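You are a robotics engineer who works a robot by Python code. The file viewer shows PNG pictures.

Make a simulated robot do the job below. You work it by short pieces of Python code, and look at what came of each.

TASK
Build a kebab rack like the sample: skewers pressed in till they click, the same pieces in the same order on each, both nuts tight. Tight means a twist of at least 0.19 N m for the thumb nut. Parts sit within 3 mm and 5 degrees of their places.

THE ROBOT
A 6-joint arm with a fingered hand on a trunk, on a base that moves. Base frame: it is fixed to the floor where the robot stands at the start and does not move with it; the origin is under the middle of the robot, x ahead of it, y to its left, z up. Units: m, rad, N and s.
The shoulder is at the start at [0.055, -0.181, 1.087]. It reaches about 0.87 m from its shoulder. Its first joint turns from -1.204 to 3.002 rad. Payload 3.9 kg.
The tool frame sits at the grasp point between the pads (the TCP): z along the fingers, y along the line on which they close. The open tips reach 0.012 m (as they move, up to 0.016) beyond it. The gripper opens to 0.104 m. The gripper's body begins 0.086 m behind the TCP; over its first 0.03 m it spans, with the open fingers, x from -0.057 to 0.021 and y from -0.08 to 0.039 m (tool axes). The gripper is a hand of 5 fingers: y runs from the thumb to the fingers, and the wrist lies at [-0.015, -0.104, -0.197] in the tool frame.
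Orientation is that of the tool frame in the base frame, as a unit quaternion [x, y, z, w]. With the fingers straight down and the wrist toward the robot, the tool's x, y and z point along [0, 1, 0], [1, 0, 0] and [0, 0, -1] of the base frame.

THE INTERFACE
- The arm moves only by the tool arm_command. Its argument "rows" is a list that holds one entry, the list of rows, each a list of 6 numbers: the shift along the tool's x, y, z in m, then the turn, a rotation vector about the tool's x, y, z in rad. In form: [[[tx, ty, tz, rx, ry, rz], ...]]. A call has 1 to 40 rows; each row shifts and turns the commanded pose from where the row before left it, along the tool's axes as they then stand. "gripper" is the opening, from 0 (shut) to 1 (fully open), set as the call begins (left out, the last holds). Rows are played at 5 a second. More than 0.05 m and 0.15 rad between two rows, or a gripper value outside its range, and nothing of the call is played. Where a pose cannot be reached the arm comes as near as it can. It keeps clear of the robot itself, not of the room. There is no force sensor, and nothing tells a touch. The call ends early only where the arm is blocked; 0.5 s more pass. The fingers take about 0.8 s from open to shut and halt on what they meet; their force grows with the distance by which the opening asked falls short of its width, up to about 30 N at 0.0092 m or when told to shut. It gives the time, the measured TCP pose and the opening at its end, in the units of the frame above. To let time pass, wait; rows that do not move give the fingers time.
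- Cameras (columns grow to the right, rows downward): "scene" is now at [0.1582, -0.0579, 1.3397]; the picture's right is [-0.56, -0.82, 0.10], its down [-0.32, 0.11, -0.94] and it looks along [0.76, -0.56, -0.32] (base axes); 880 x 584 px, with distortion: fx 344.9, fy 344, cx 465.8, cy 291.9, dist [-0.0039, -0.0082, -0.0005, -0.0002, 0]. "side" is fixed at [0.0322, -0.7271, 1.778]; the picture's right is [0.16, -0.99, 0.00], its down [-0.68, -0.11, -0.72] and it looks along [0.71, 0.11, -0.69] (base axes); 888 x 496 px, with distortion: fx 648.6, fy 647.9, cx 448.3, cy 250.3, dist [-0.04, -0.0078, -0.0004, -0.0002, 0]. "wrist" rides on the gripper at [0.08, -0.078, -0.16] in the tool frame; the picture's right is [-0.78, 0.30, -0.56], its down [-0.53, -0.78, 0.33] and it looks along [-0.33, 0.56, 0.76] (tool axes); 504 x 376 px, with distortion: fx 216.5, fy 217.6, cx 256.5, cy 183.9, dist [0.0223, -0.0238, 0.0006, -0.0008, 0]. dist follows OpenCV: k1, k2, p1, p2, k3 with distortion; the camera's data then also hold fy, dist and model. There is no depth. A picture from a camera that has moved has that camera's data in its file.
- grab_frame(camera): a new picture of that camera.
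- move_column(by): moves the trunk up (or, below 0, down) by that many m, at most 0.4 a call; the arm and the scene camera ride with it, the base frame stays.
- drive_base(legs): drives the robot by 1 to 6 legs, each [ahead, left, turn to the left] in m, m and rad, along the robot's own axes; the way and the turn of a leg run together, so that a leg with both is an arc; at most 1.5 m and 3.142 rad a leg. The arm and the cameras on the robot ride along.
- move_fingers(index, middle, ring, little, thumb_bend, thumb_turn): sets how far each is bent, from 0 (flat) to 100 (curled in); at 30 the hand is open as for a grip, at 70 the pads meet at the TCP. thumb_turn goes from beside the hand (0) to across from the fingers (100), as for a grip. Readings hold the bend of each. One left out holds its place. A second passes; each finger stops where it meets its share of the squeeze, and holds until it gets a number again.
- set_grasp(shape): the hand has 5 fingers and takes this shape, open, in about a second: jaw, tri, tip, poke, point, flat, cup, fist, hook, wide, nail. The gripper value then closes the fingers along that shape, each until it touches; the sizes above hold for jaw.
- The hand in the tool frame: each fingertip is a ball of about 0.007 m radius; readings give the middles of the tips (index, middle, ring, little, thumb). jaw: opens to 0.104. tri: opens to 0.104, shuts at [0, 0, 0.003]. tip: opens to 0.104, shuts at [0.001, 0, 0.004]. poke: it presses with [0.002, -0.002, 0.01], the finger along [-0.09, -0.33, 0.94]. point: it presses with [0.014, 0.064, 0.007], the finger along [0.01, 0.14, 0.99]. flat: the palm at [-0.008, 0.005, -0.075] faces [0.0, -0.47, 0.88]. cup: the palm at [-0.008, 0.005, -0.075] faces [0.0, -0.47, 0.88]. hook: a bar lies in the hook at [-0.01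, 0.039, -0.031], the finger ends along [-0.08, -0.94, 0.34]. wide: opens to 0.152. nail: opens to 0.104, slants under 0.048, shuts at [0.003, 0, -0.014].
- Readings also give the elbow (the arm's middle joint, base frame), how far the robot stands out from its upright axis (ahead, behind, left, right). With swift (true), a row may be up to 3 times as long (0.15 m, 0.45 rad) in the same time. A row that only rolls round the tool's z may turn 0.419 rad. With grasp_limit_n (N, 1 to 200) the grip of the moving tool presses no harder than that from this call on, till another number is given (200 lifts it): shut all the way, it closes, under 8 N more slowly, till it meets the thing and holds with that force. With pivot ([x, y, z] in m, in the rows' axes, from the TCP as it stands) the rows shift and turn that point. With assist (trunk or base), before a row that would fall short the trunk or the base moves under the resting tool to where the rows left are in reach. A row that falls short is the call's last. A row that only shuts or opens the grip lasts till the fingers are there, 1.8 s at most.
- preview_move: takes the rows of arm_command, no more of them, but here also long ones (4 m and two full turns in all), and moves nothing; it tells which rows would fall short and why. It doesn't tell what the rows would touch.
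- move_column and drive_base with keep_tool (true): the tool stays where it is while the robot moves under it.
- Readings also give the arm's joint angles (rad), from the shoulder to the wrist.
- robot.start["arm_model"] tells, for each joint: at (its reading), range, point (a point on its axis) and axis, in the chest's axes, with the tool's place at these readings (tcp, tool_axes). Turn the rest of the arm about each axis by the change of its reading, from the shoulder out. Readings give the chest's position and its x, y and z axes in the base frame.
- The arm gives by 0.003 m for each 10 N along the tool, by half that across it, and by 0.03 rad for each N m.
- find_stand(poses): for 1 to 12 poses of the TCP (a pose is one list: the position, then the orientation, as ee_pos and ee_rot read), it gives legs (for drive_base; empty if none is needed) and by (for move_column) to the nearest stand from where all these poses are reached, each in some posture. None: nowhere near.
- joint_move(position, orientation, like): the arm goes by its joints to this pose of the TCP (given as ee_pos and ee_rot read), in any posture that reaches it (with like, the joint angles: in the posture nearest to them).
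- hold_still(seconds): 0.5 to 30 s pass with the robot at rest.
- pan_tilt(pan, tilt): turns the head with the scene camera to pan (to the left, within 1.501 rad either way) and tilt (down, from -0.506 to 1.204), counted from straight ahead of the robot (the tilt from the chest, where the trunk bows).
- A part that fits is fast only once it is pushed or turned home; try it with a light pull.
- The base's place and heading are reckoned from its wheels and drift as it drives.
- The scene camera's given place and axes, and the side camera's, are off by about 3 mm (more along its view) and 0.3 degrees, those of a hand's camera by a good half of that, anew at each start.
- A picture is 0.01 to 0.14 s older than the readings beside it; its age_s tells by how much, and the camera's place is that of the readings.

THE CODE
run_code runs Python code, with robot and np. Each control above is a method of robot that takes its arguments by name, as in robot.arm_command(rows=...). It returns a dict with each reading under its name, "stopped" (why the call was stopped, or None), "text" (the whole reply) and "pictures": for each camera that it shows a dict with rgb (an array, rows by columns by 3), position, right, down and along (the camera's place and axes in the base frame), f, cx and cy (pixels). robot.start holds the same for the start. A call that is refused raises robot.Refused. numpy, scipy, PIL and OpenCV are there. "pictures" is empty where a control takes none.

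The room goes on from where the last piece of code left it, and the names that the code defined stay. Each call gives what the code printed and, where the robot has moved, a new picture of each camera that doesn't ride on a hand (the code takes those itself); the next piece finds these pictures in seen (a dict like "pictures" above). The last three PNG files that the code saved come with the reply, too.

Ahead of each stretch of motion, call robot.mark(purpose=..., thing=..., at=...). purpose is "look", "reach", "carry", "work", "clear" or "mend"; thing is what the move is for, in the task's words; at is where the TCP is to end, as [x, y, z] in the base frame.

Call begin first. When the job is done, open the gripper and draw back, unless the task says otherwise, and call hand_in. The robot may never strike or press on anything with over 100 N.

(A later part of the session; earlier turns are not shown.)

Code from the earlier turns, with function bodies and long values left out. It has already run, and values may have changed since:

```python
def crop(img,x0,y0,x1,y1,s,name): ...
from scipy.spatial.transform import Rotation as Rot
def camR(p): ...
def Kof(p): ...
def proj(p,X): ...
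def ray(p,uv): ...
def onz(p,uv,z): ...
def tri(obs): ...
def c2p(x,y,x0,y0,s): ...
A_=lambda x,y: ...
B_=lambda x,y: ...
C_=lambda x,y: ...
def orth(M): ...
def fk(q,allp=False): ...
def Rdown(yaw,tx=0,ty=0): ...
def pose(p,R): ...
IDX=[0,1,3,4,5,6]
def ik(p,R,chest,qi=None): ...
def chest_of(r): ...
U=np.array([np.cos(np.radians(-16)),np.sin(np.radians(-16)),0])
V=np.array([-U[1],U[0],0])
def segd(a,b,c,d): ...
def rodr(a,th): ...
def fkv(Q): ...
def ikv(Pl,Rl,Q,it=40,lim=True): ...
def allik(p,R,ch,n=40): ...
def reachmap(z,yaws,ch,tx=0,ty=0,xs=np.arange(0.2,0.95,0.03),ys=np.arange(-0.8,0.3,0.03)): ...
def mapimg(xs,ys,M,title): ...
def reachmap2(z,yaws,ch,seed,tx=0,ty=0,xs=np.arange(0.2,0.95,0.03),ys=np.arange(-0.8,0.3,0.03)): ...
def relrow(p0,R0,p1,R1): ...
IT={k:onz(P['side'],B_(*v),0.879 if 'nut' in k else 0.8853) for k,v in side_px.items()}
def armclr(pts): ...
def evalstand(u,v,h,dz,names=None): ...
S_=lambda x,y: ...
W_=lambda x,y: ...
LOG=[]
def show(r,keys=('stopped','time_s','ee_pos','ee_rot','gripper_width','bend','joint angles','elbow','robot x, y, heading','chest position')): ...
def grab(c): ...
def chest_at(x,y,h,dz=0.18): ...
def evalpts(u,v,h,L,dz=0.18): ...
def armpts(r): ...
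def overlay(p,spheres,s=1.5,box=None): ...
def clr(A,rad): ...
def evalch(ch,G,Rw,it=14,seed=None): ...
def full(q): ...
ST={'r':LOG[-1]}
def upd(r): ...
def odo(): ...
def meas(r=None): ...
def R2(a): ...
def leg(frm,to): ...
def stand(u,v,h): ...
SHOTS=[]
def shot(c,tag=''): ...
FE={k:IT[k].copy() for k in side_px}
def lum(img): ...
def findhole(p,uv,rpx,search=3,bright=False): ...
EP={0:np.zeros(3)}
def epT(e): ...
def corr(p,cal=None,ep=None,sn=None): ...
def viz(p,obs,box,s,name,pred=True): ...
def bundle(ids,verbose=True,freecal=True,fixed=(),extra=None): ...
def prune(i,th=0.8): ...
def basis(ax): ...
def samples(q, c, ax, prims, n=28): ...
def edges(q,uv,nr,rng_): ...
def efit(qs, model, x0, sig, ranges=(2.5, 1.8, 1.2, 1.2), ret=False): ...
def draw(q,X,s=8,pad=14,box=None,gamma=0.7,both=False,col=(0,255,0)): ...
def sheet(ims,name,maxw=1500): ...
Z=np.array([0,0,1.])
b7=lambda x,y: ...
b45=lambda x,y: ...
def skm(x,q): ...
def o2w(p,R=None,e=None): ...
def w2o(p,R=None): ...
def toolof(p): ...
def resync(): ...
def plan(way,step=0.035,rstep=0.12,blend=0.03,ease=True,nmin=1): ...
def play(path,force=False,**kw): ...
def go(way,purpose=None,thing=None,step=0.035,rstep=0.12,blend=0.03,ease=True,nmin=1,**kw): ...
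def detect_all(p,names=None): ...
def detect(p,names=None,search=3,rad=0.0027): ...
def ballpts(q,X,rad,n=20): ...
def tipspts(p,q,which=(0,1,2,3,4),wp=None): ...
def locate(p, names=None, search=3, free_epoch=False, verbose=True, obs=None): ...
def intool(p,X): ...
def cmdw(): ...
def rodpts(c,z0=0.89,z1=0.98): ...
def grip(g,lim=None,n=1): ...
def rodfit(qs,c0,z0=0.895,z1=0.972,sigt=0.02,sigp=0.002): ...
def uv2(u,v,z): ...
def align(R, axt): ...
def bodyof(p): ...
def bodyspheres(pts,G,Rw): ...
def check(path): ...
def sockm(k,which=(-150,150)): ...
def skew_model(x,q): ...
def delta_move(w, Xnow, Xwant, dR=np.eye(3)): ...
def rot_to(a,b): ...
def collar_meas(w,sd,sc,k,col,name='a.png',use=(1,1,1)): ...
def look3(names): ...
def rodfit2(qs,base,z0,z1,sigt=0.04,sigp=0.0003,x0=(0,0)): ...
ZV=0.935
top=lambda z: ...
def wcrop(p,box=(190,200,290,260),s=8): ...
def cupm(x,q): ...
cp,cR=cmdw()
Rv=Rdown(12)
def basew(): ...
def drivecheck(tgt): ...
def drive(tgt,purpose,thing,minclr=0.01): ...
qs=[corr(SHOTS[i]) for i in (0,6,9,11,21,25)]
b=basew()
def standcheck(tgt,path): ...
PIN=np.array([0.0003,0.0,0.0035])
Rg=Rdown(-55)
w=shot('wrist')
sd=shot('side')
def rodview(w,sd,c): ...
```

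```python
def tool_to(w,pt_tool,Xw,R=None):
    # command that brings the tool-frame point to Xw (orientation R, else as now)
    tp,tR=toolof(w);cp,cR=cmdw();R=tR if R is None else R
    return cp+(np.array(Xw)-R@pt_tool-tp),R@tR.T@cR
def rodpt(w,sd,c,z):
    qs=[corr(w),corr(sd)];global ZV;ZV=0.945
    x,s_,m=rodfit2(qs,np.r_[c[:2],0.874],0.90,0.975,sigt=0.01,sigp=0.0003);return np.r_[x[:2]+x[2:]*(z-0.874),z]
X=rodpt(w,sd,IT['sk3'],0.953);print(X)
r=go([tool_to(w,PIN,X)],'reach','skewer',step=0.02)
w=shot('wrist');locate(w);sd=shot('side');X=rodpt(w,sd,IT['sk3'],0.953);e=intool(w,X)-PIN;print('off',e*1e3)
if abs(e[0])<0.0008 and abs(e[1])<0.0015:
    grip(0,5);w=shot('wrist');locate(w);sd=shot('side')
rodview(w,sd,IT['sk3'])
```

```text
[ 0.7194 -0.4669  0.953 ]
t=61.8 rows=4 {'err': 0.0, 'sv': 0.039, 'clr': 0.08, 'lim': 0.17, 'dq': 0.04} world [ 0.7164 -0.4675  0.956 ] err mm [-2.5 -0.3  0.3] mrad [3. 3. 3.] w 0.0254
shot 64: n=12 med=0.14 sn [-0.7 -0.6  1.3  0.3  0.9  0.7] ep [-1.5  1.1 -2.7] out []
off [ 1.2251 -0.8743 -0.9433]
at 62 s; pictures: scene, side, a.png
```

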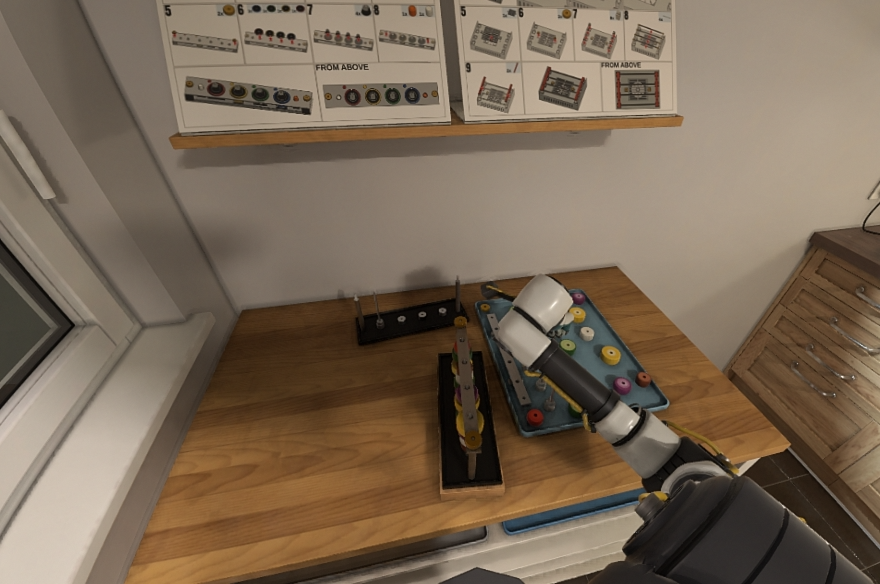

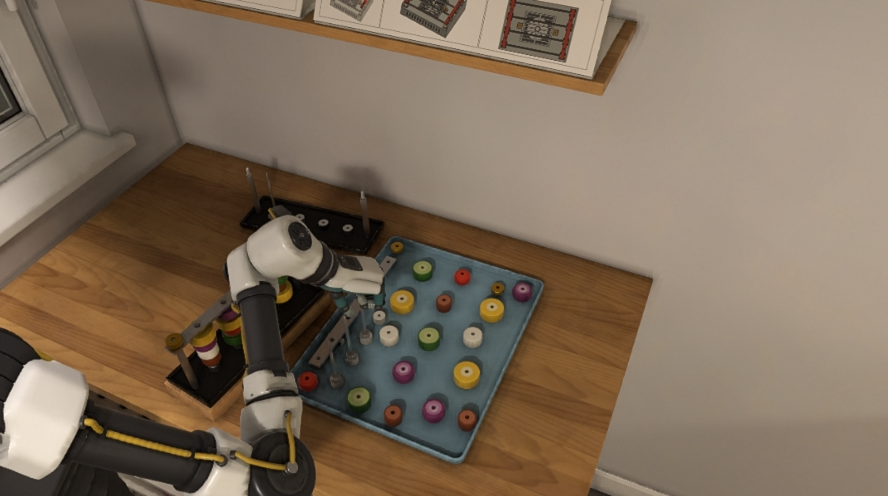

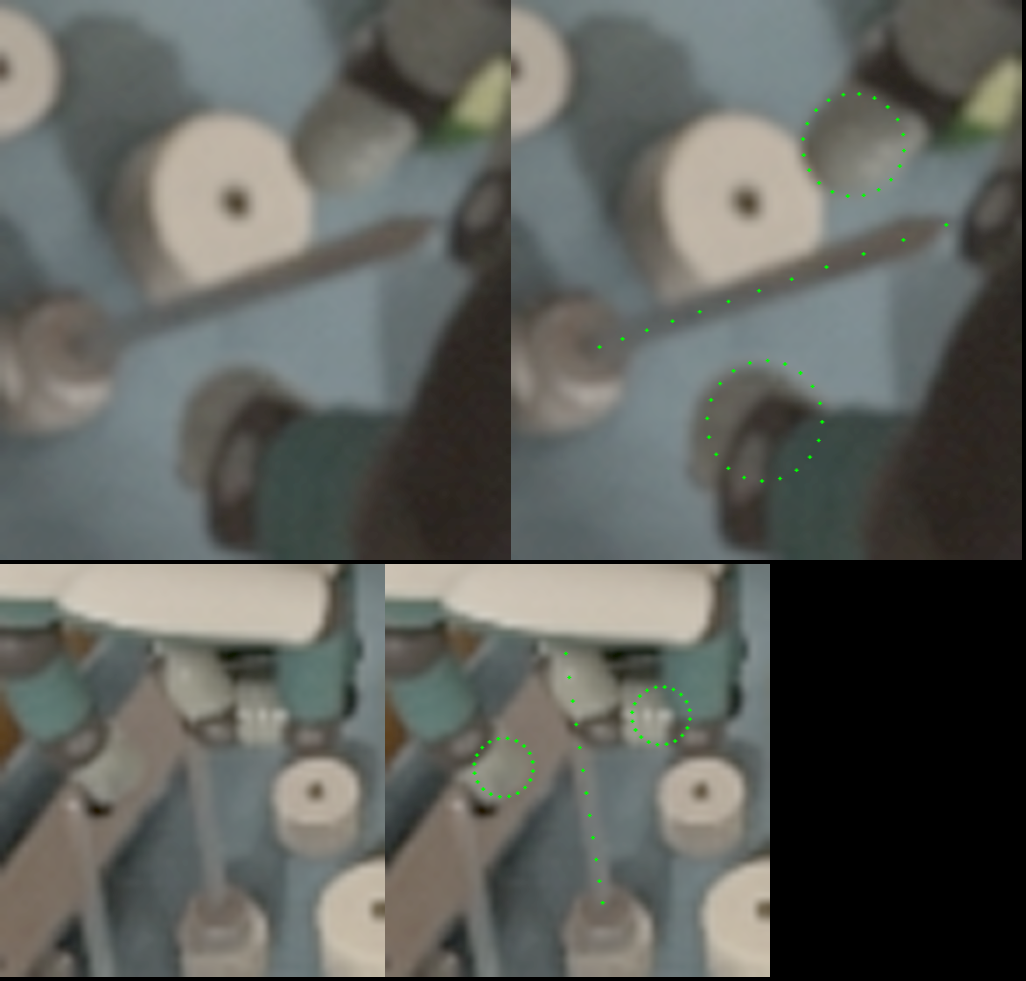

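```python
r=go([tool_to(w,PIN,X)],'reach','skewer')
r=grip(0,5);w0=shot('wrist');locate(w0);sd0=shot('side');print('rod in tool',intool(w0,X)*1e3)
ft=np.array(r['fingertips']);sep=ft[0,1]-ft[4,1];print('sep',sep)
if sep>0.013:
    cp,cR=cmdw();robot.mark(purpose='carry',thing='skewer',at=[float(a) for a in w2o(cp+[0,0,0.045])])
    r=play([w2o(cp+[0,0,z],cR) for z in (0.003,0.009,0.018,0.031,0.045)])
w=shot('wrist');locate(w);sd=shot('side');show(r,('bend','fingertips'))
def held_skewer(w,sd,z0=0.068):
    ft=np.array(w['read']['fingertips']);pin=np.r_[PIN[0]+0.0003,(ft[0,1]+ft[4,1])/2,0.0035];tp,tR=toolof(w);pw_=tp+tR@pin
    def m(x,q):
        up=pw_+tR@np.r_[x[3:5],0]-x[:3];up/=np.linalg.norm(up)
        return samples(q,x[:3],up,[('s',0.014,0.045,0.002,12),('c',0,0.0085,(90,150)),('c',0,0.0085,(210,270)),('c',-0.008,0.0085,(-85,85))],n=40)
    qs=[corr(w),corr(sd)];x,s=efit(qs,m,np.r_[tp+tR@np.array([0,0,z0]),0,0],[.003,.003,.0007,.0007,.0007],ranges=(3,2,1.5,1.2))
    sheet([draw(q,m(x,q)[0],10,12,both=True,gamma=0.6) for q in qs],'a.png',1600)
    col=intool(w,x[:3]);print('col',col*1e3,'pin',(pin+np.r_[x[3:5],0])*1e3);return col,pin+np.r_[x[3:5],0]
col,PINC=held_skewer(w,sd,toolof(w0)[0][2]-0.8875)
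```

```text
t=62.3 rows=1 {'err': 0.0, 'sv': 0.049, 'clr': 0.08, 'lim': 0.25, 'dq': 0.02} world [ 0.7187 -0.4661  0.9565] err mm [-0.7 -0.3 -0.2] mrad [3. 3. 3.] w 0.0254
t 64.0 w 0.0001 [70.0, 96.0, 98.0, 99.0, 68.0, 100.0] [[0.002, 0.0019, 0.0048], [-0.009, -0.0041, -0.0525], [-0.0248, -0.0068, -0.0597], [-0.0363, -0.0079, -0.0665], [-0.0003, -0.0119, 0.0029]]
shot 66: n=12 med=0.10 sn [ 0.1 -0.3  0.4  0.5 -0.   0.2] ep [-1.5  1.1 -2.7] out []
rod in tool [ 0.3527 -0.6207  3.7992]
sep 0.013800000000000002
t=65.5 rows=5 {'err': 0.0, 'sv': 0.038, 'clr': 0.083, 'lim': 0.15, 'dq': 0.03} world [ 0.7187 -0.4671  1.0018] err mm [-0.7 -1.3  0.1] mrad [3. 3. 3.] w 0.0001
shot 68: n=14 med=0.15 sn [-0.8 -0.7  2.6  0.7  1.1  1.6] ep [-1.5  1.1 -2.7] out ['redN']
bend: [68.0, 99.0, 100.0, 100.0, 68.0, 100.0]; fingertips: [[0.0023, 0.0037, 0.0042], [-0.0092, -0.0023, -0.0564], [-0.0248, -0.0061, -0.0627], [-0.0364, -0.006, -0.0698], [0.0007, -0.01, 0.0025]]
col [ 1.5154  0.2585 69.8305] pin [ 1.1997 -2.477   3.5   ]
at 66 s; pictures: scene, side, a.png
```

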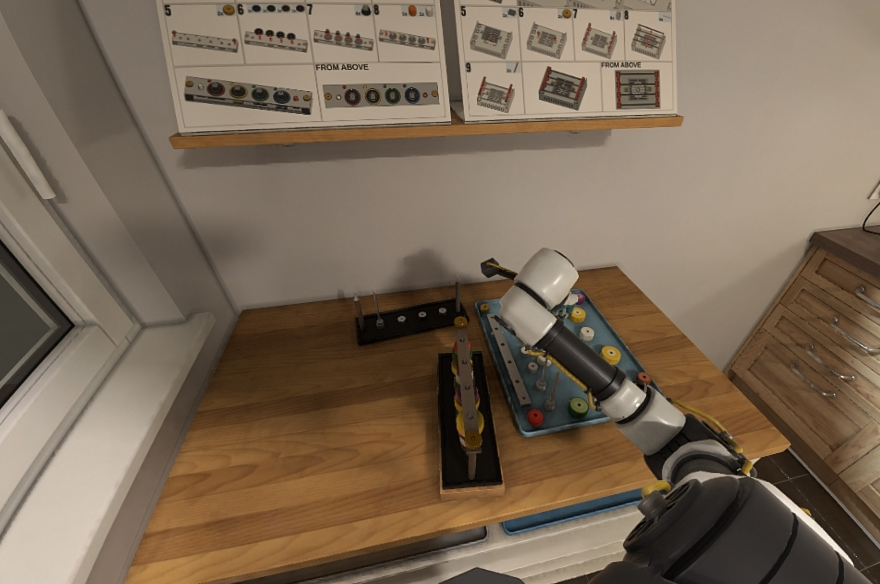

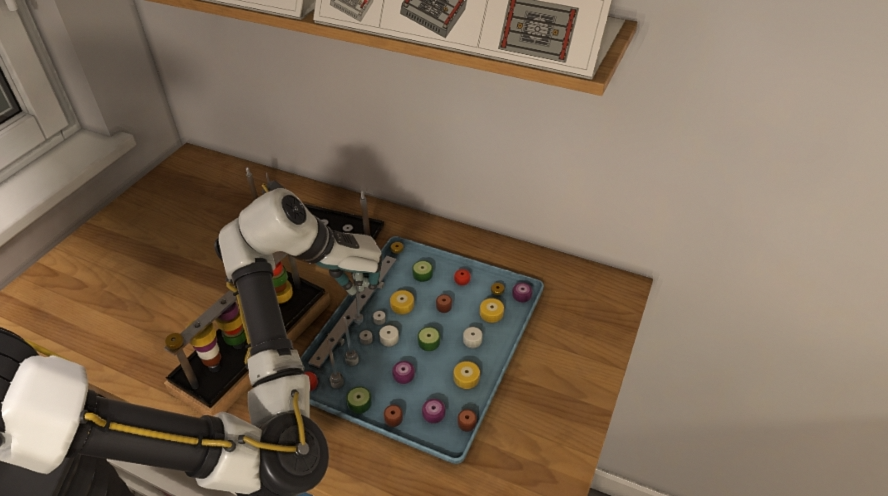

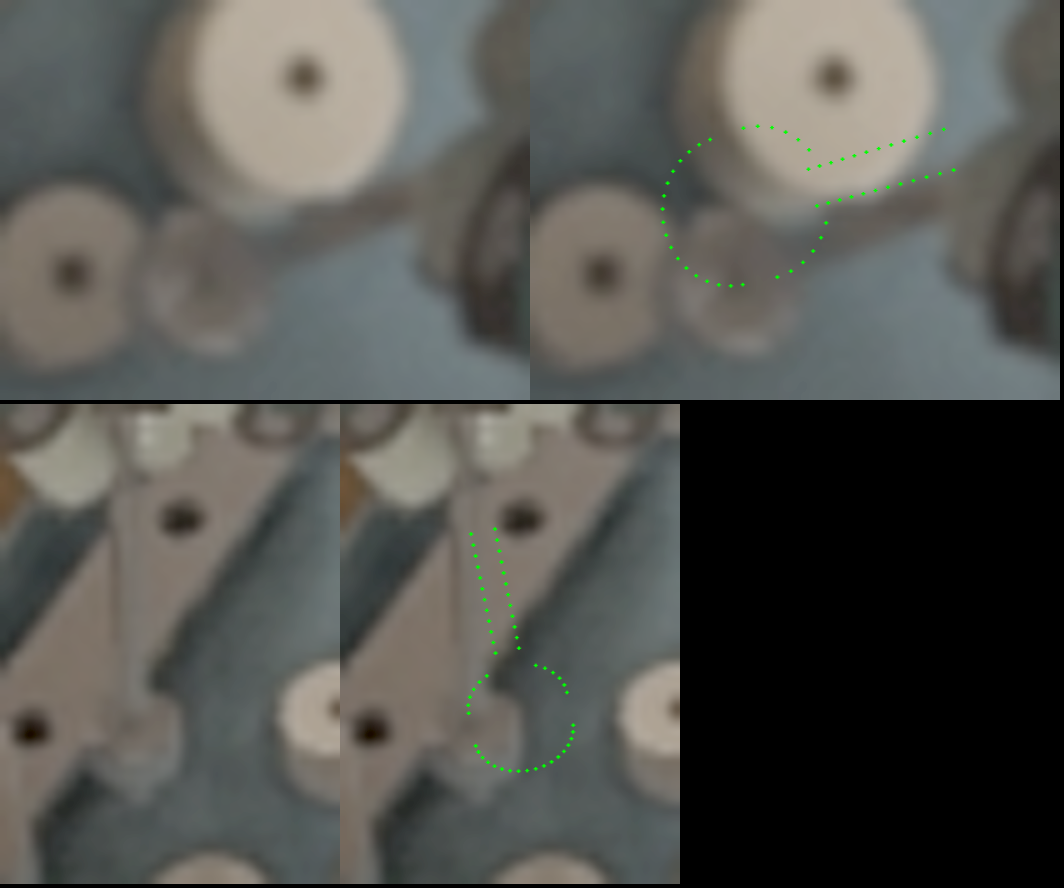

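```python
def held_skewer(w,sd,c0,name='a.png'):
    ft=np.array(w['read']['fingertips']);pin=np.r_[PIN[0]+0.0003,(ft[0,1]+ft[4,1])/2,0.0035];tp,tR=toolof(w);pw_=tp+tR@pin
    def m(x,q):
        up=pw_+tR@np.r_[x[3:5],0]-x[:3];up/=np.linalg.norm(up)
        return samples(q,x[:3],up,[('s',0.014,0.045,0.002,12),('c',0,0.0085,(90,150)),('c',0,0.0085,(210,270)),('c',-0.008,0.0085,(-85,85))],n=40)
    qs=[corr(w),corr(sd)];x,s=efit(qs,m,np.r_[c0,0,0],[.002,.002,.0007,.001,.001],ranges=(2,1.5,1.2))
    sheet([draw(q,m(x,q)[0],10,12,both=True,gamma=0.6) for q in qs],name,1600)
    col=intool(w,x[:3]);print('col',col*1e3,'pin',(pin+np.r_[x[3:5],0])*1e3);return col,pin+np.r_[x[3:5],0]
tp,tR=toolof(w);c=tp+tR@col
uw=proj(corr(w),c)[0]+np.array([-1.0,7.0]);us=proj(corr(sd),c)[0]+np.array([-4.7,2.5])
c0,e=tri([(corr(w),uw),(corr(sd),us)]);print(c0,e,intool(w,c0)*1e3)
c0=onz(corr(w),uw,c[2]+0.0005);print(intool(w,c0)*1e3)
col,PINC=held_skewer(w,sd,c0)
```

```text
[ 0.7148 -0.4604  0.9328] [array([-0.31,  0.69]), array([ 0.4 , -0.26])] [-0.4637 -8.2479 69.1829]
[-0.5365 -7.3641 69.3512]
col [-0.4828 -8.3906 68.0934] pin [-1.469  -1.9504  3.5   ]
at 66 s; pictures: a.png
```

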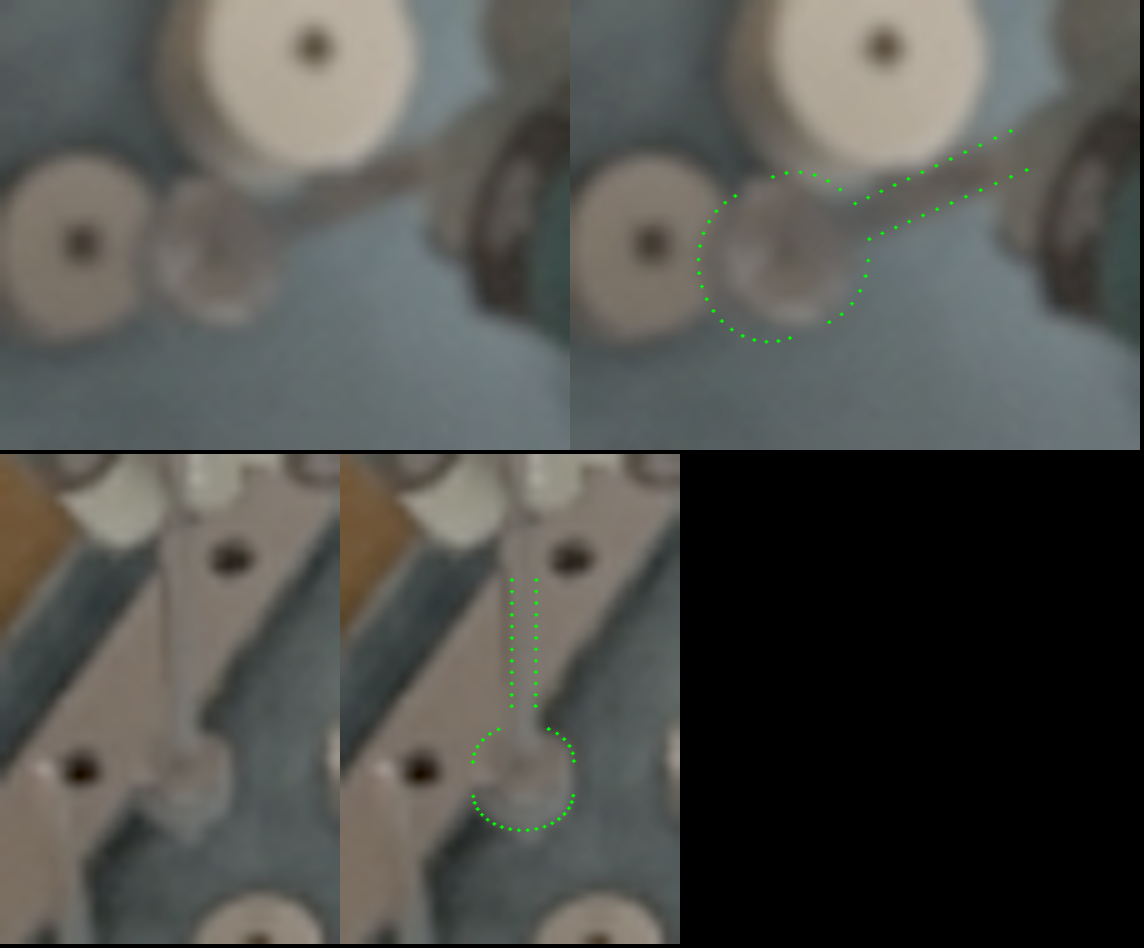

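```python
PINC=np.array([-0.0002,-0.0026,0.0035]);col=np.array([-0.0005,-0.0081,0.0685])
def carry_way(k,yaw,col,PINC,hz=0.036):
    Rr=align(Rdown(yaw),col-PINC);end=FE[k]+[0,0,hz]-Rr@col;v=end@V
    way=[(uv2(0.94,-0.21,1.01),Rdown(-35))]
    if v>-0.05: way+=[(uv2(0.998,-0.105,1.02),align(Rdown(yaw-10),col-PINC)),(uv2(1.028,min(v-0.02,-0.03),1.018),Rr)]
    else: way+=[(uv2(0.985,-0.12,1.02),align(Rdown(yaw-10),col-PINC)),(uv2(1.015,v+0.005,1.018),Rr)]
    return way+[(end+[0,0,0.018],Rr),(end,Rr)]
for yaw in (0,5,10):
    way=carry_way('sock2',yaw,col,PINC);print(yaw,check(plan([w2o(*a) for a in way])),check([w2o(way[-1][0]-[0,0,0.045],way[-1][1])]))
way=carry_way('sock2',5,col,PINC)
r=go(way,'carry','skewer',step=0.033)
w=shot('wrist');locate(w,['sock2','sock3','sock4'],free_epoch=True);sd=shot('side');sc=shot('scene');locate(sc,obs={k:v for k,v in detect(sc,search=1.5).items() if 'sock' not in k});show(r,('bend','fingertips'))
c,s,up=collar_meas(w,sd,sc,'sock2',col,use=(1,1,0))
sheet([wcrop(w,(170,170,300,270),7),draw(corr(sd),[c,s],9,25),draw(corr(sc),[c,s],9,25)],'b.png',1900)
```

```text
0 {'err': 0.0, 'sv': 0.044, 'clr': 0.016, 'lim': 0.17, 'dq': 0.16} {'err': 0.0, 'sv': 0.059, 'clr': 0.025, 'lim': 0.49, 'dq': 1.31}
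5 {'err': 0.0, 'sv': 0.044, 'clr': 0.023, 'lim': 0.17, 'dq': 0.16} {'err': 0.0, 'sv': 0.057, 'clr': 0.028, 'lim': 0.51, 'dq': 1.32}
10 {'err': 0.0, 'sv': 0.044, 'clr': 0.029, 'lim': 0.17, 'dq': 0.16} {'err': 0.0, 'sv': 0.053, 'clr': 0.034, 'lim': 0.53, 'dq': 1.39}
t=69.6 rows=15 {'err': 0.0, 'sv': 0.044, 'clr': 0.023, 'lim': 0.17, 'dq': 0.15} world [ 1.0087 -0.2508  0.9833] err mm [-0.2 -0.9 -1. ] mrad [ 3. -1.  1.] w 0.0013
shot 70: n=3 med=0.16 sn [-0.2 -0.1 -0.   0.   0.   0.2] ep [-0.2  1.9 -4.1] out []
shot 72: n=16 med=0.12 sn [-0.4  0.5  1.3 -0.3  0.1  0.3] ep [-0.2  1.9 -4.1] out ['whiteL']
bend: [70.0, 97.0, 99.0, 100.0, 68.0, 100.0]; fingertips: [[0.0018, 0.005, 0.0044], [-0.009, -0.0032, -0.0536], [-0.0256, -0.0061, -0.0608], [-0.0371, -0.0071, -0.0675], [0.0007, -0.01, 0.0025]]
collar-socket [ 0.34 -0.02 35.02] +- [0.15 0.12 0.27] sock shift [-0.09  0.12 -0.06] col in tool [ 1.3 -9.4 68.8] up [-0.001 -0.004  1.   ]
at 70 s; pictures: scene, side, a.png, b.png
```

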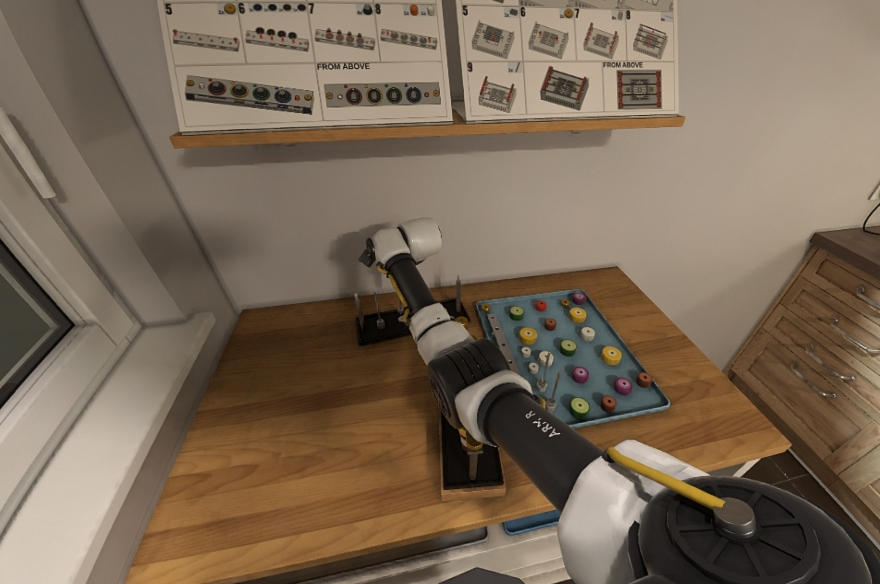

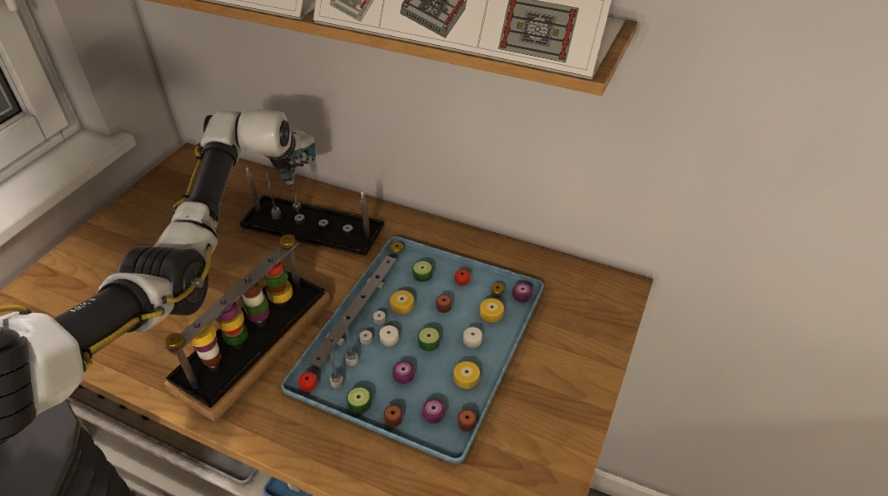

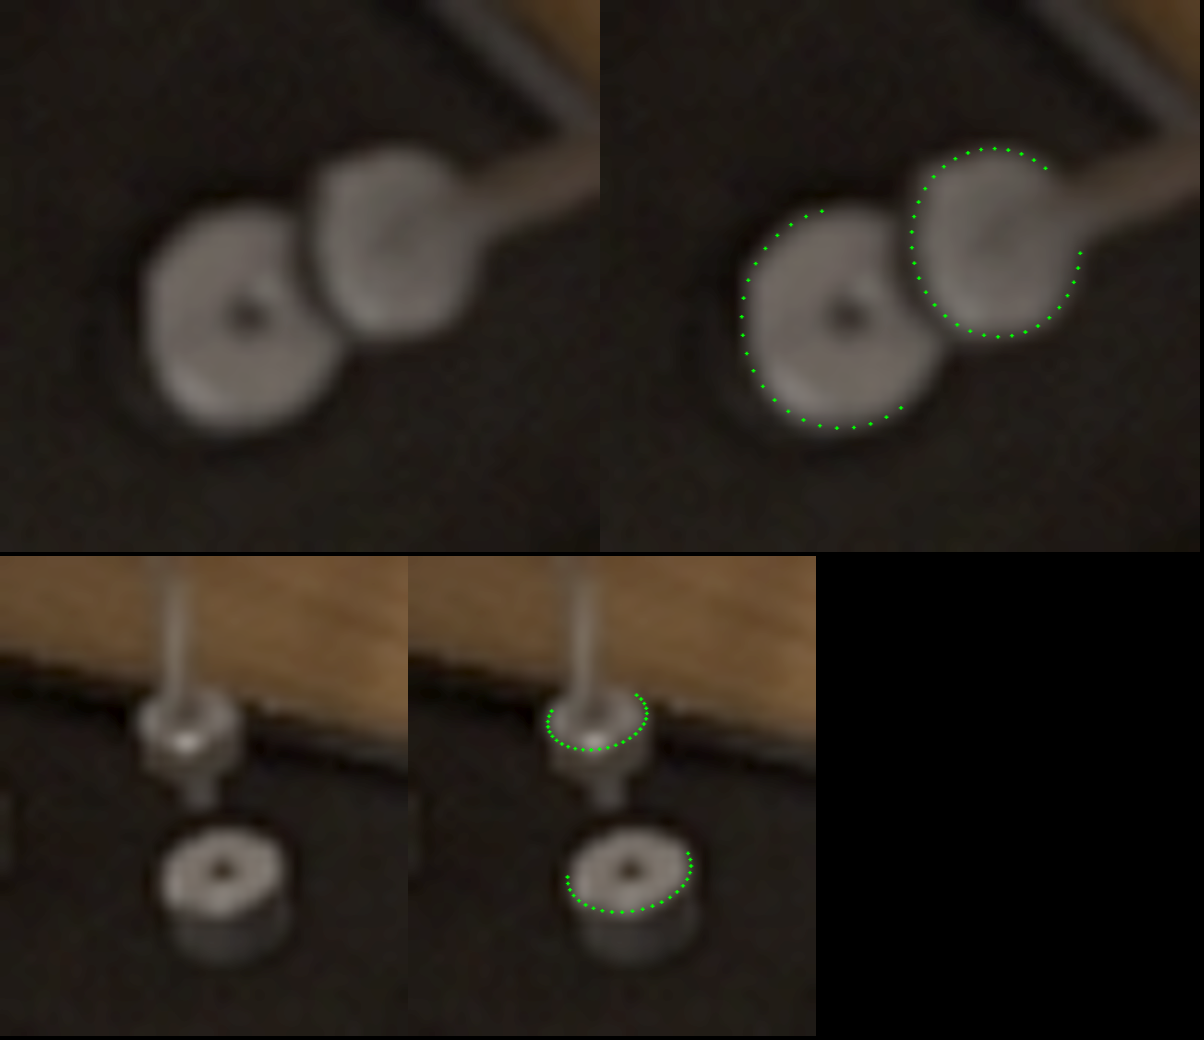

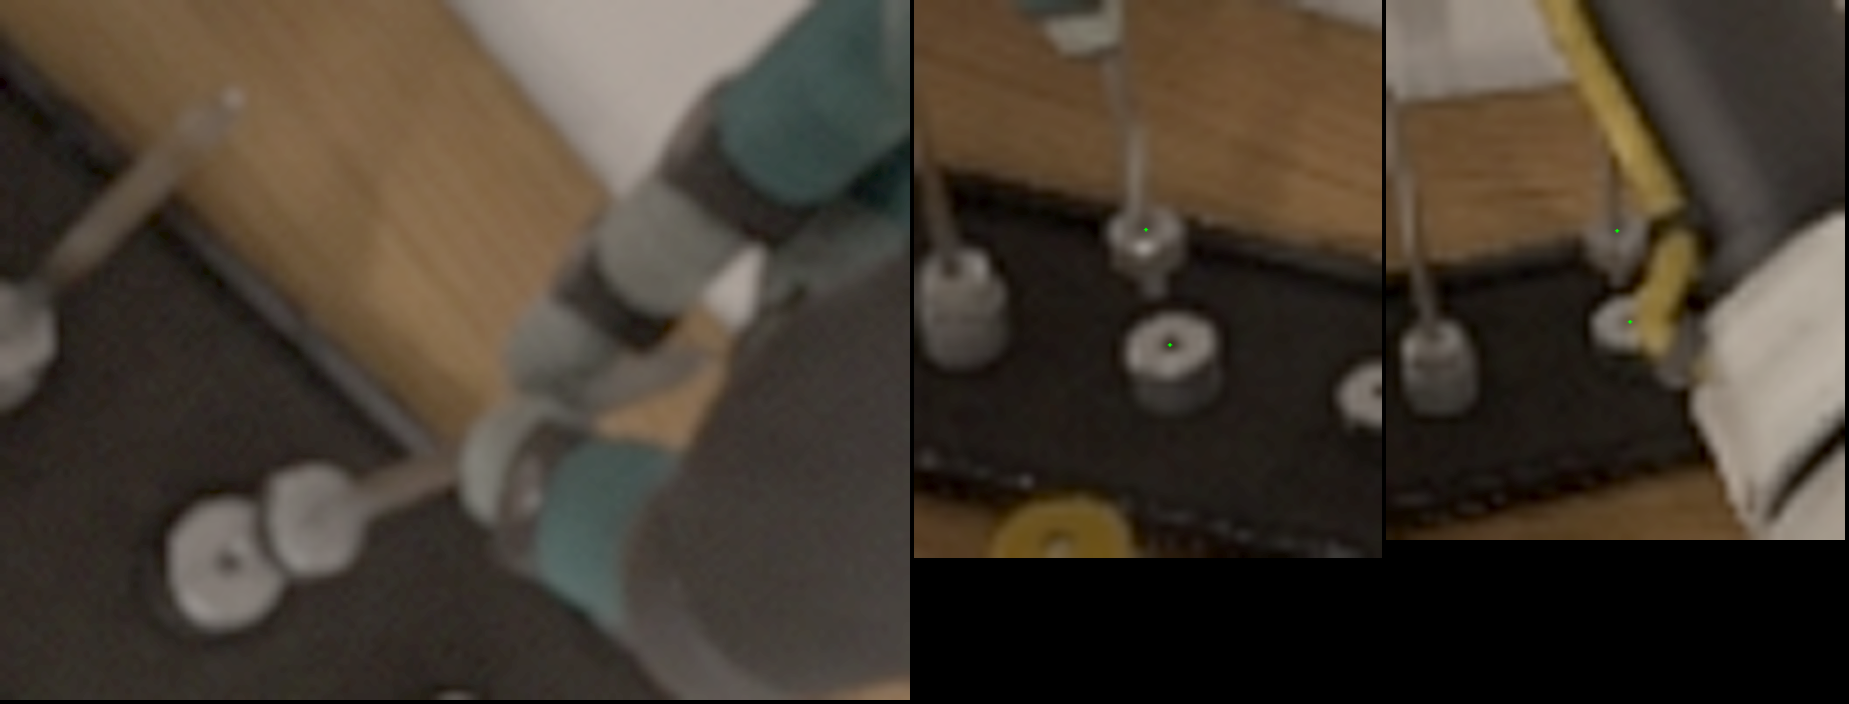

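```python
def lower_peg(w,c,s,free):
    global col,PINC
    ft=np.array(w['read']['fingertips']);PINC=np.r_[0.0005,(ft[0,1]+ft[4,1])/2+0.0003,0.0035]
    col=intool(w,c);tp,tR=toolof(w);up=tR@(PINC-col);up/=np.linalg.norm(up);print('axis',up)
    p1,R1=delta_move(w,c-0.018*up,s+[0,0,0.003],rot_to(up,Z))
    go([(p1,R1)],'carry','skewer',step=0.008)
    return look3(free)
w,sd,sc=lower_peg(w,c,s,['sock3','sock4'])
c,s,up=collar_meas(w,sd,sc,'sock2',col,use=(1,1,0))
```

```text
axis [ 0.0255 -0.0188  0.9995]
t=70.8 rows=4 {'err': 0.0, 'sv': 0.068, 'clr': 0.019, 'lim': 0.51, 'dq': 0.02} world [ 1.008  -0.2489  0.9697] err mm [ 0.2 -0.1 -0.7] mrad [ 4.  0. -1.] w 0.0013
shot 73: n=2 med=0.08 sn [-0.2 -1.3  0.7  0.5  0.1  0.2] ep [-0.2  1.9 -4.1] out []
collar-socket [ 0.1   0.68 22.27] +- [0.14 0.1  0.24] sock shift [ 0.02 -0.09 -0.02] col in tool [ 1.2 -9.7 68. ] up [ 0.001 -0.001  1.   ]
at 71 s; pictures: scene, side, a.png
```

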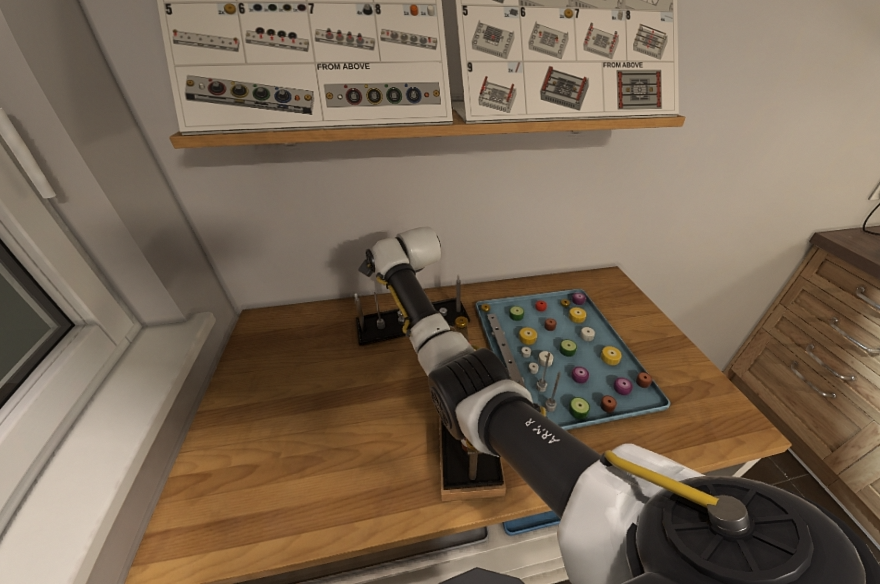

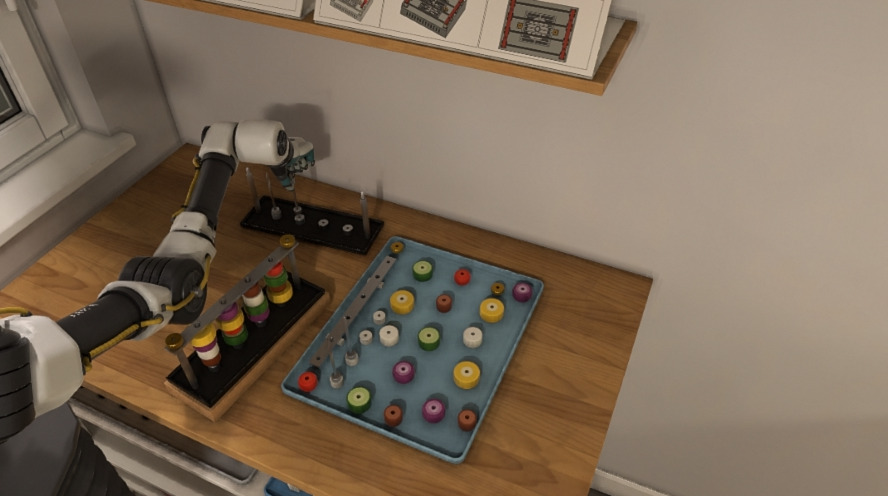

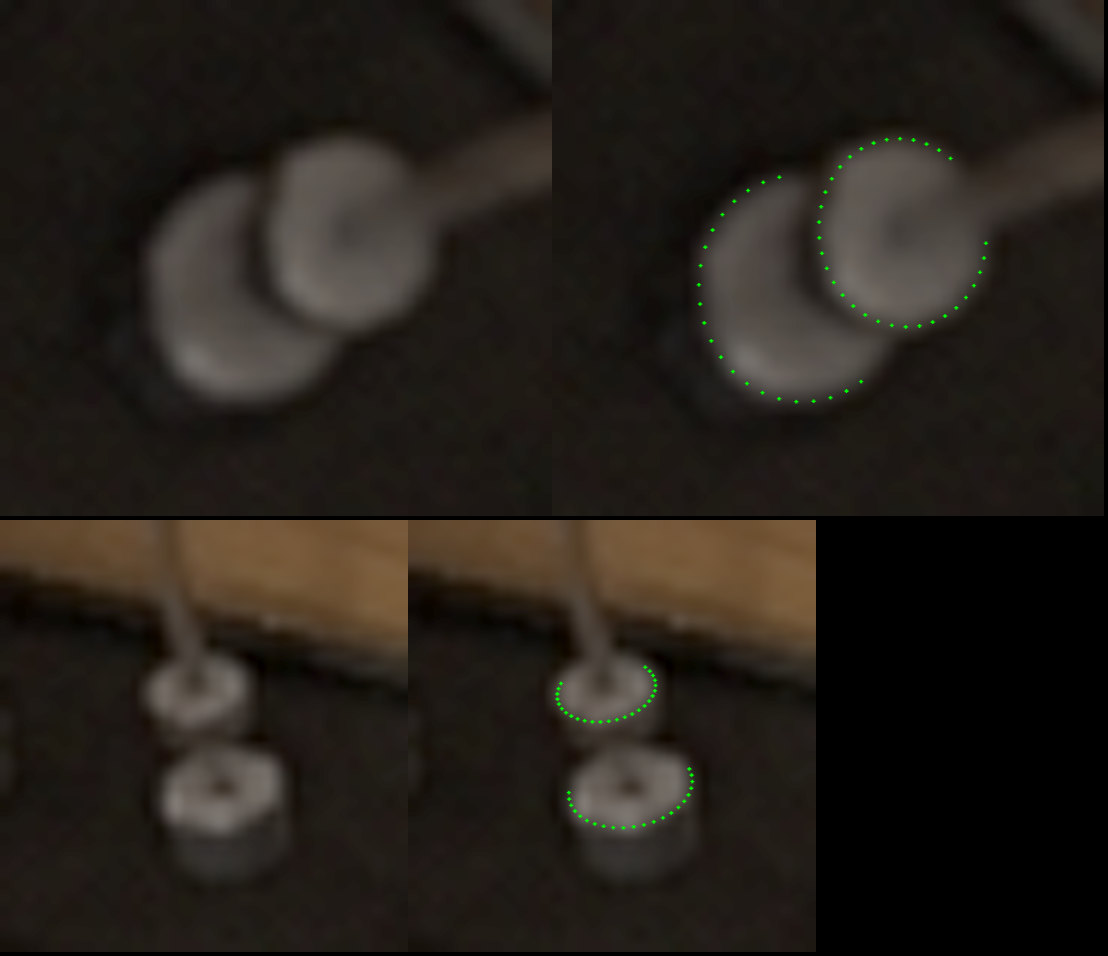

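```python
def insert_peg(c,s,up,k,free):
    cp,cR=cmdw();d=np.r_[(s-c)[:2]+0.018*up[:2],0];D=(c-s)[2]-0.0105
    robot.mark(purpose='work',thing='skewer',at=[float(a) for a in w2o(cp+d-[0,0,D])])
    r=play([w2o(cp+d-[0,0,D*z],cR) for z in (0.05,0.2,0.42,0.7,1)])
    w,sd,sc=look3(free);show(r,('bend','fingertips'))
    return (w,)+collar_meas(w,sd,sc,k,col,use=(1,1,0))
w,c,s,up=insert_peg(c,s,up,'sock2',['sock3','sock4'])
```

```text
t=72.2 rows=5 {'err': 0.0, 'sv': 0.071, 'clr': 0.017, 'lim': 0.51, 'dq': 0.01} world [ 1.0089 -0.2484  0.9588] err mm [1.1 1.1 0.2] mrad [ 4.  0. -1.] w 0.0001
shot 76: n=2 med=0.10 sn [-0.3 -0.4 -0.1  0.1 -0.1  0.2] ep [-0.2  1.9 -4.1] out []
bend: [71.0, 97.0, 99.0, 100.0, 68.0, 100.0]; fingertips: [[0.0009, 0.002, 0.0033], [-0.009, -0.0032, -0.0536], [-0.0256, -0.0061, -0.0608], [-0.0371, -0.0071, -0.0675], [0.0001, -0.0095, 0.0023]]
collar-socket [ 1.03  1.05 12.59] +- [0.3  0.23 0.53] sock shift [ 0.28 -0.11 -0.13] col in tool [ 1.3 -9.  66.6] up [ 0.001 -0.001  1.   ]
at 72 s; pictures: scene, side, a.png
```

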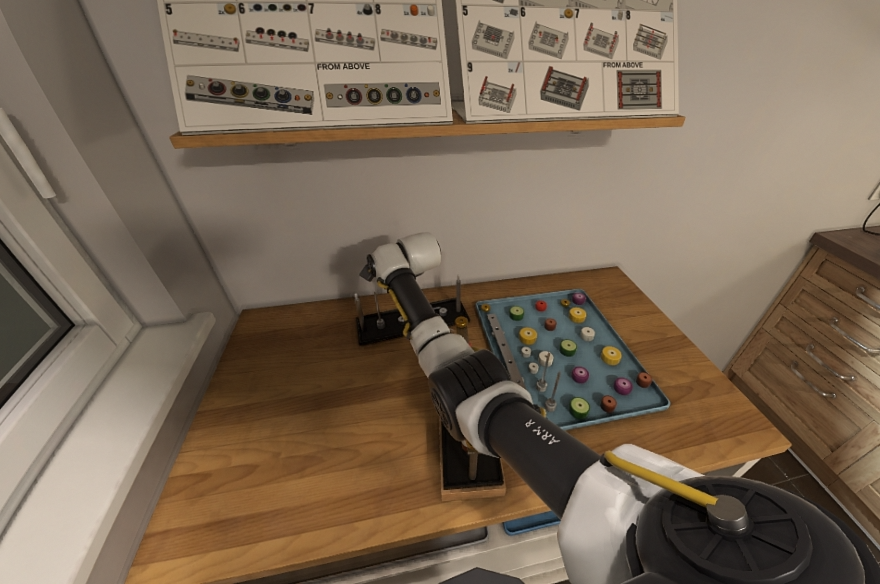

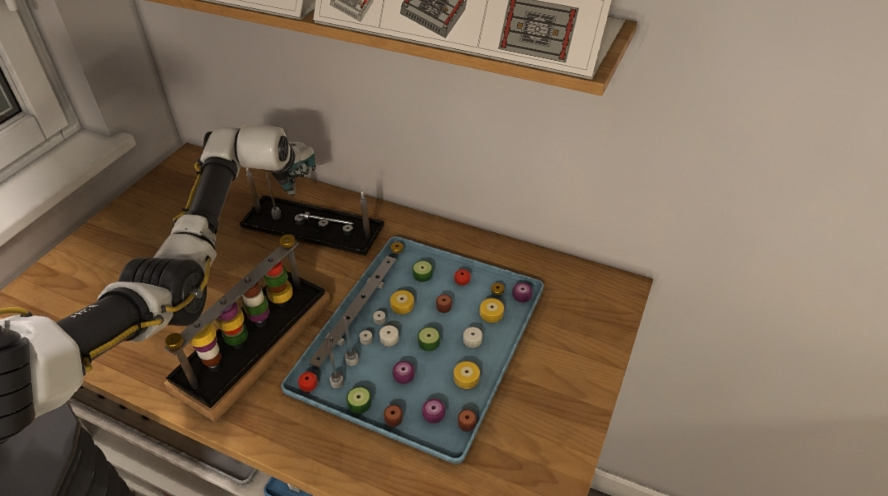

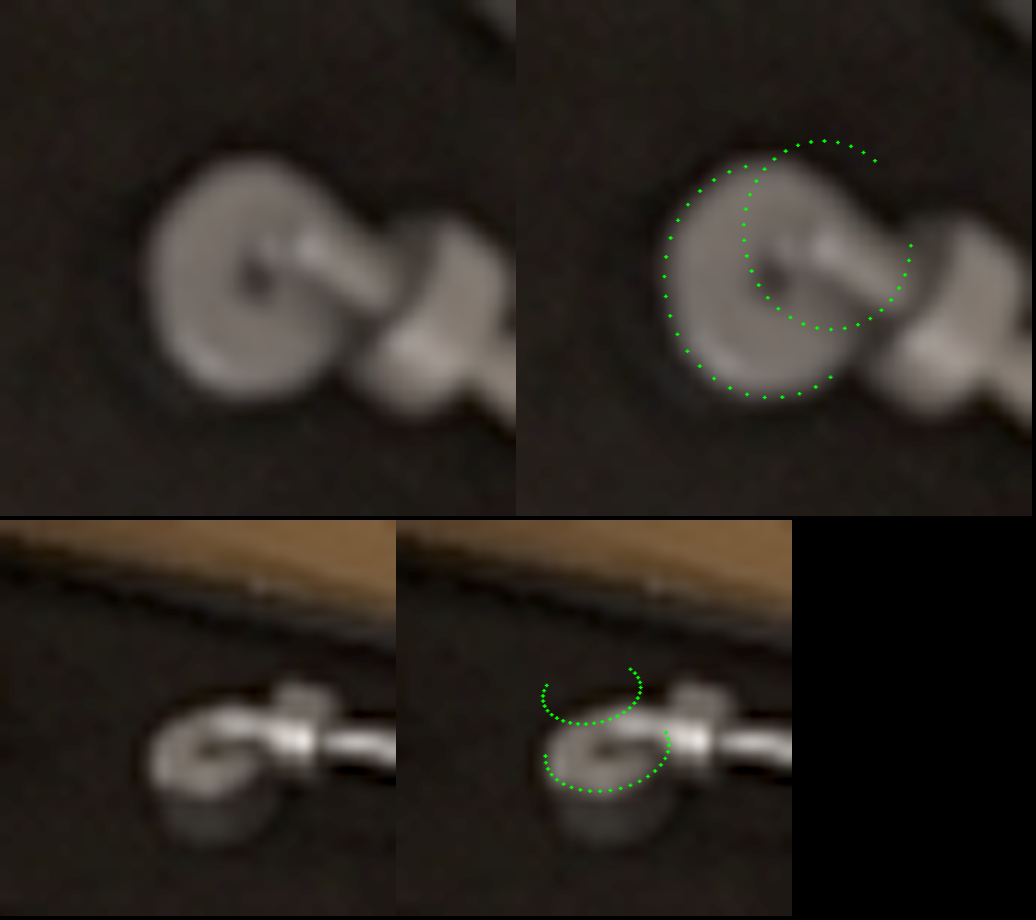

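```python
w=shot('wrist');locate(w,['sock2','sock3','sock4']);sd=shot('side');sc=shot('scene')
sheet([wcrop(w,(160,200,330,376),6),draw(corr(sd),[[0,0,0]],11,box=(285,195,370,245),gamma=0.6)],'a.png',2000)
print(LOG[-1]['time_s'])
```

```text
shot 79: n=3 med=0.08 sn [-0.3 -0.3  0.   0.1 -0.   0.2] ep [-0.2  1.9 -4.1] out []
72.2
at 72 s; pictures: a.png
```

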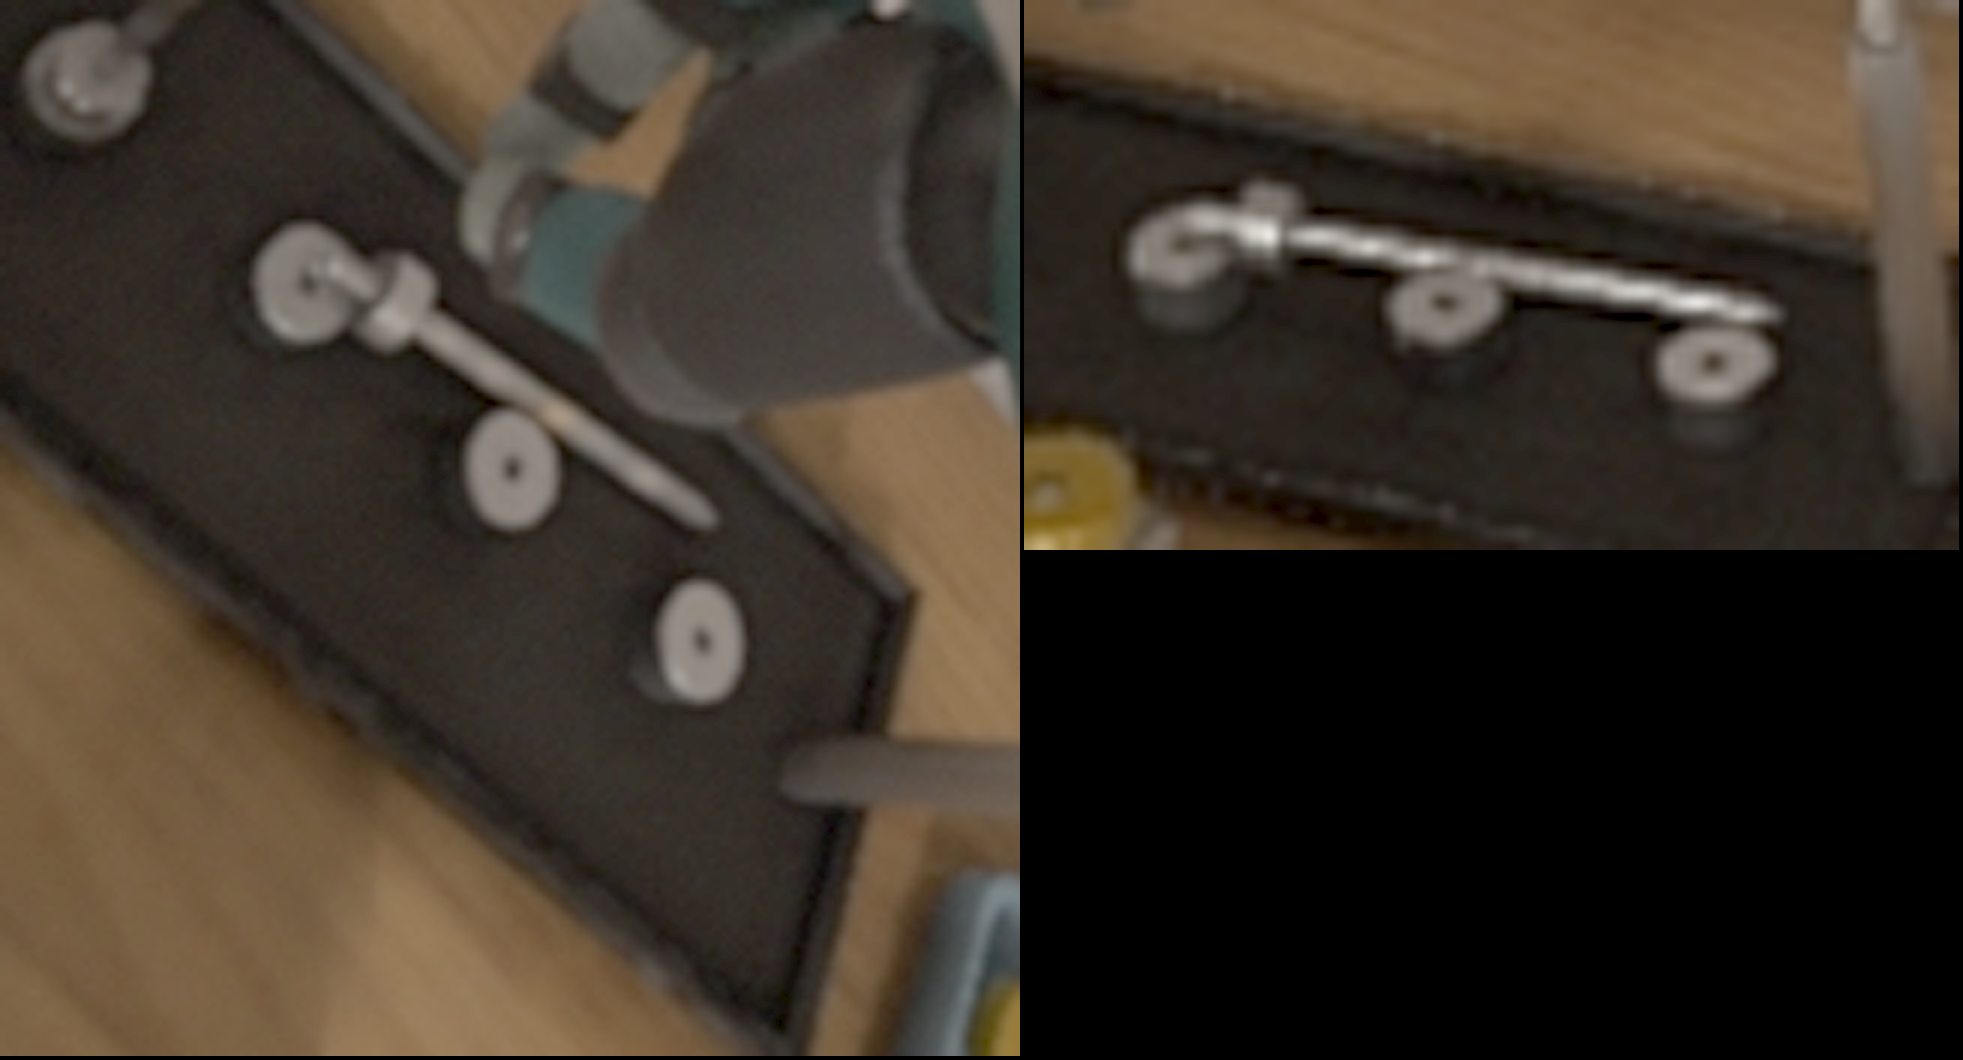

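```python
for a,b_ in ((28,31),(31,34),(34,37),(70,73),(73,76),(73,79)):
    print(a,b_,(toolof(SHOTS[b_])[0]-toolof(SHOTS[a])[0])*1e3, (Rot.from_matrix(toolof(SHOTS[b_])[1]@toolof(SHOTS[a])[1].T).as_rotvec()*1e3))
w2_=shot('wrist');locate(w2_,['sock2','sock3','sock4']);sd2_=shot('side')
print(np.abs(w2_['rgb'].astype(float)-w['rgb']).max(),np.abs(sd2_['rgb'].astype(float)-sd['rgb']).max())
sheet([wcrop(w2_,(160,200,330,376),6),draw(corr(sd2_),[[0,0,0]],11,box=(285,195,370,245),gamma=0.6)],'a.png',2000)
```

```text
28 31 [  1.0222   1.6439 -17.2024] [-25.5826  12.994   -0.402 ]
31 34 [ 0.9511 -0.9264 -9.2016] [ 2.3884 -0.5194 -0.5477]
34 37 [ 0.0333 -0.4939 -8.8974] [ 0.5512 -0.5844  1.1431]
70 73 [ -1.4749   1.8165 -13.319 ] [-18.0985 -24.372   -1.3087]
73 76 [  0.6296   0.1451 -11.3241] [ 0.6592 -0.611  -1.1788]
73 79 [  0.5838   0.2125 -11.3223] [ 0.673  -0.5221 -1.0661]
shot 82: n=3 med=0.08 sn [-0.3 -0.3  0.1  0.1 -0.   0.2] ep [-0.2  1.9 -4.1] out []
9.0 5.0
at 72 s; pictures: a.png
```

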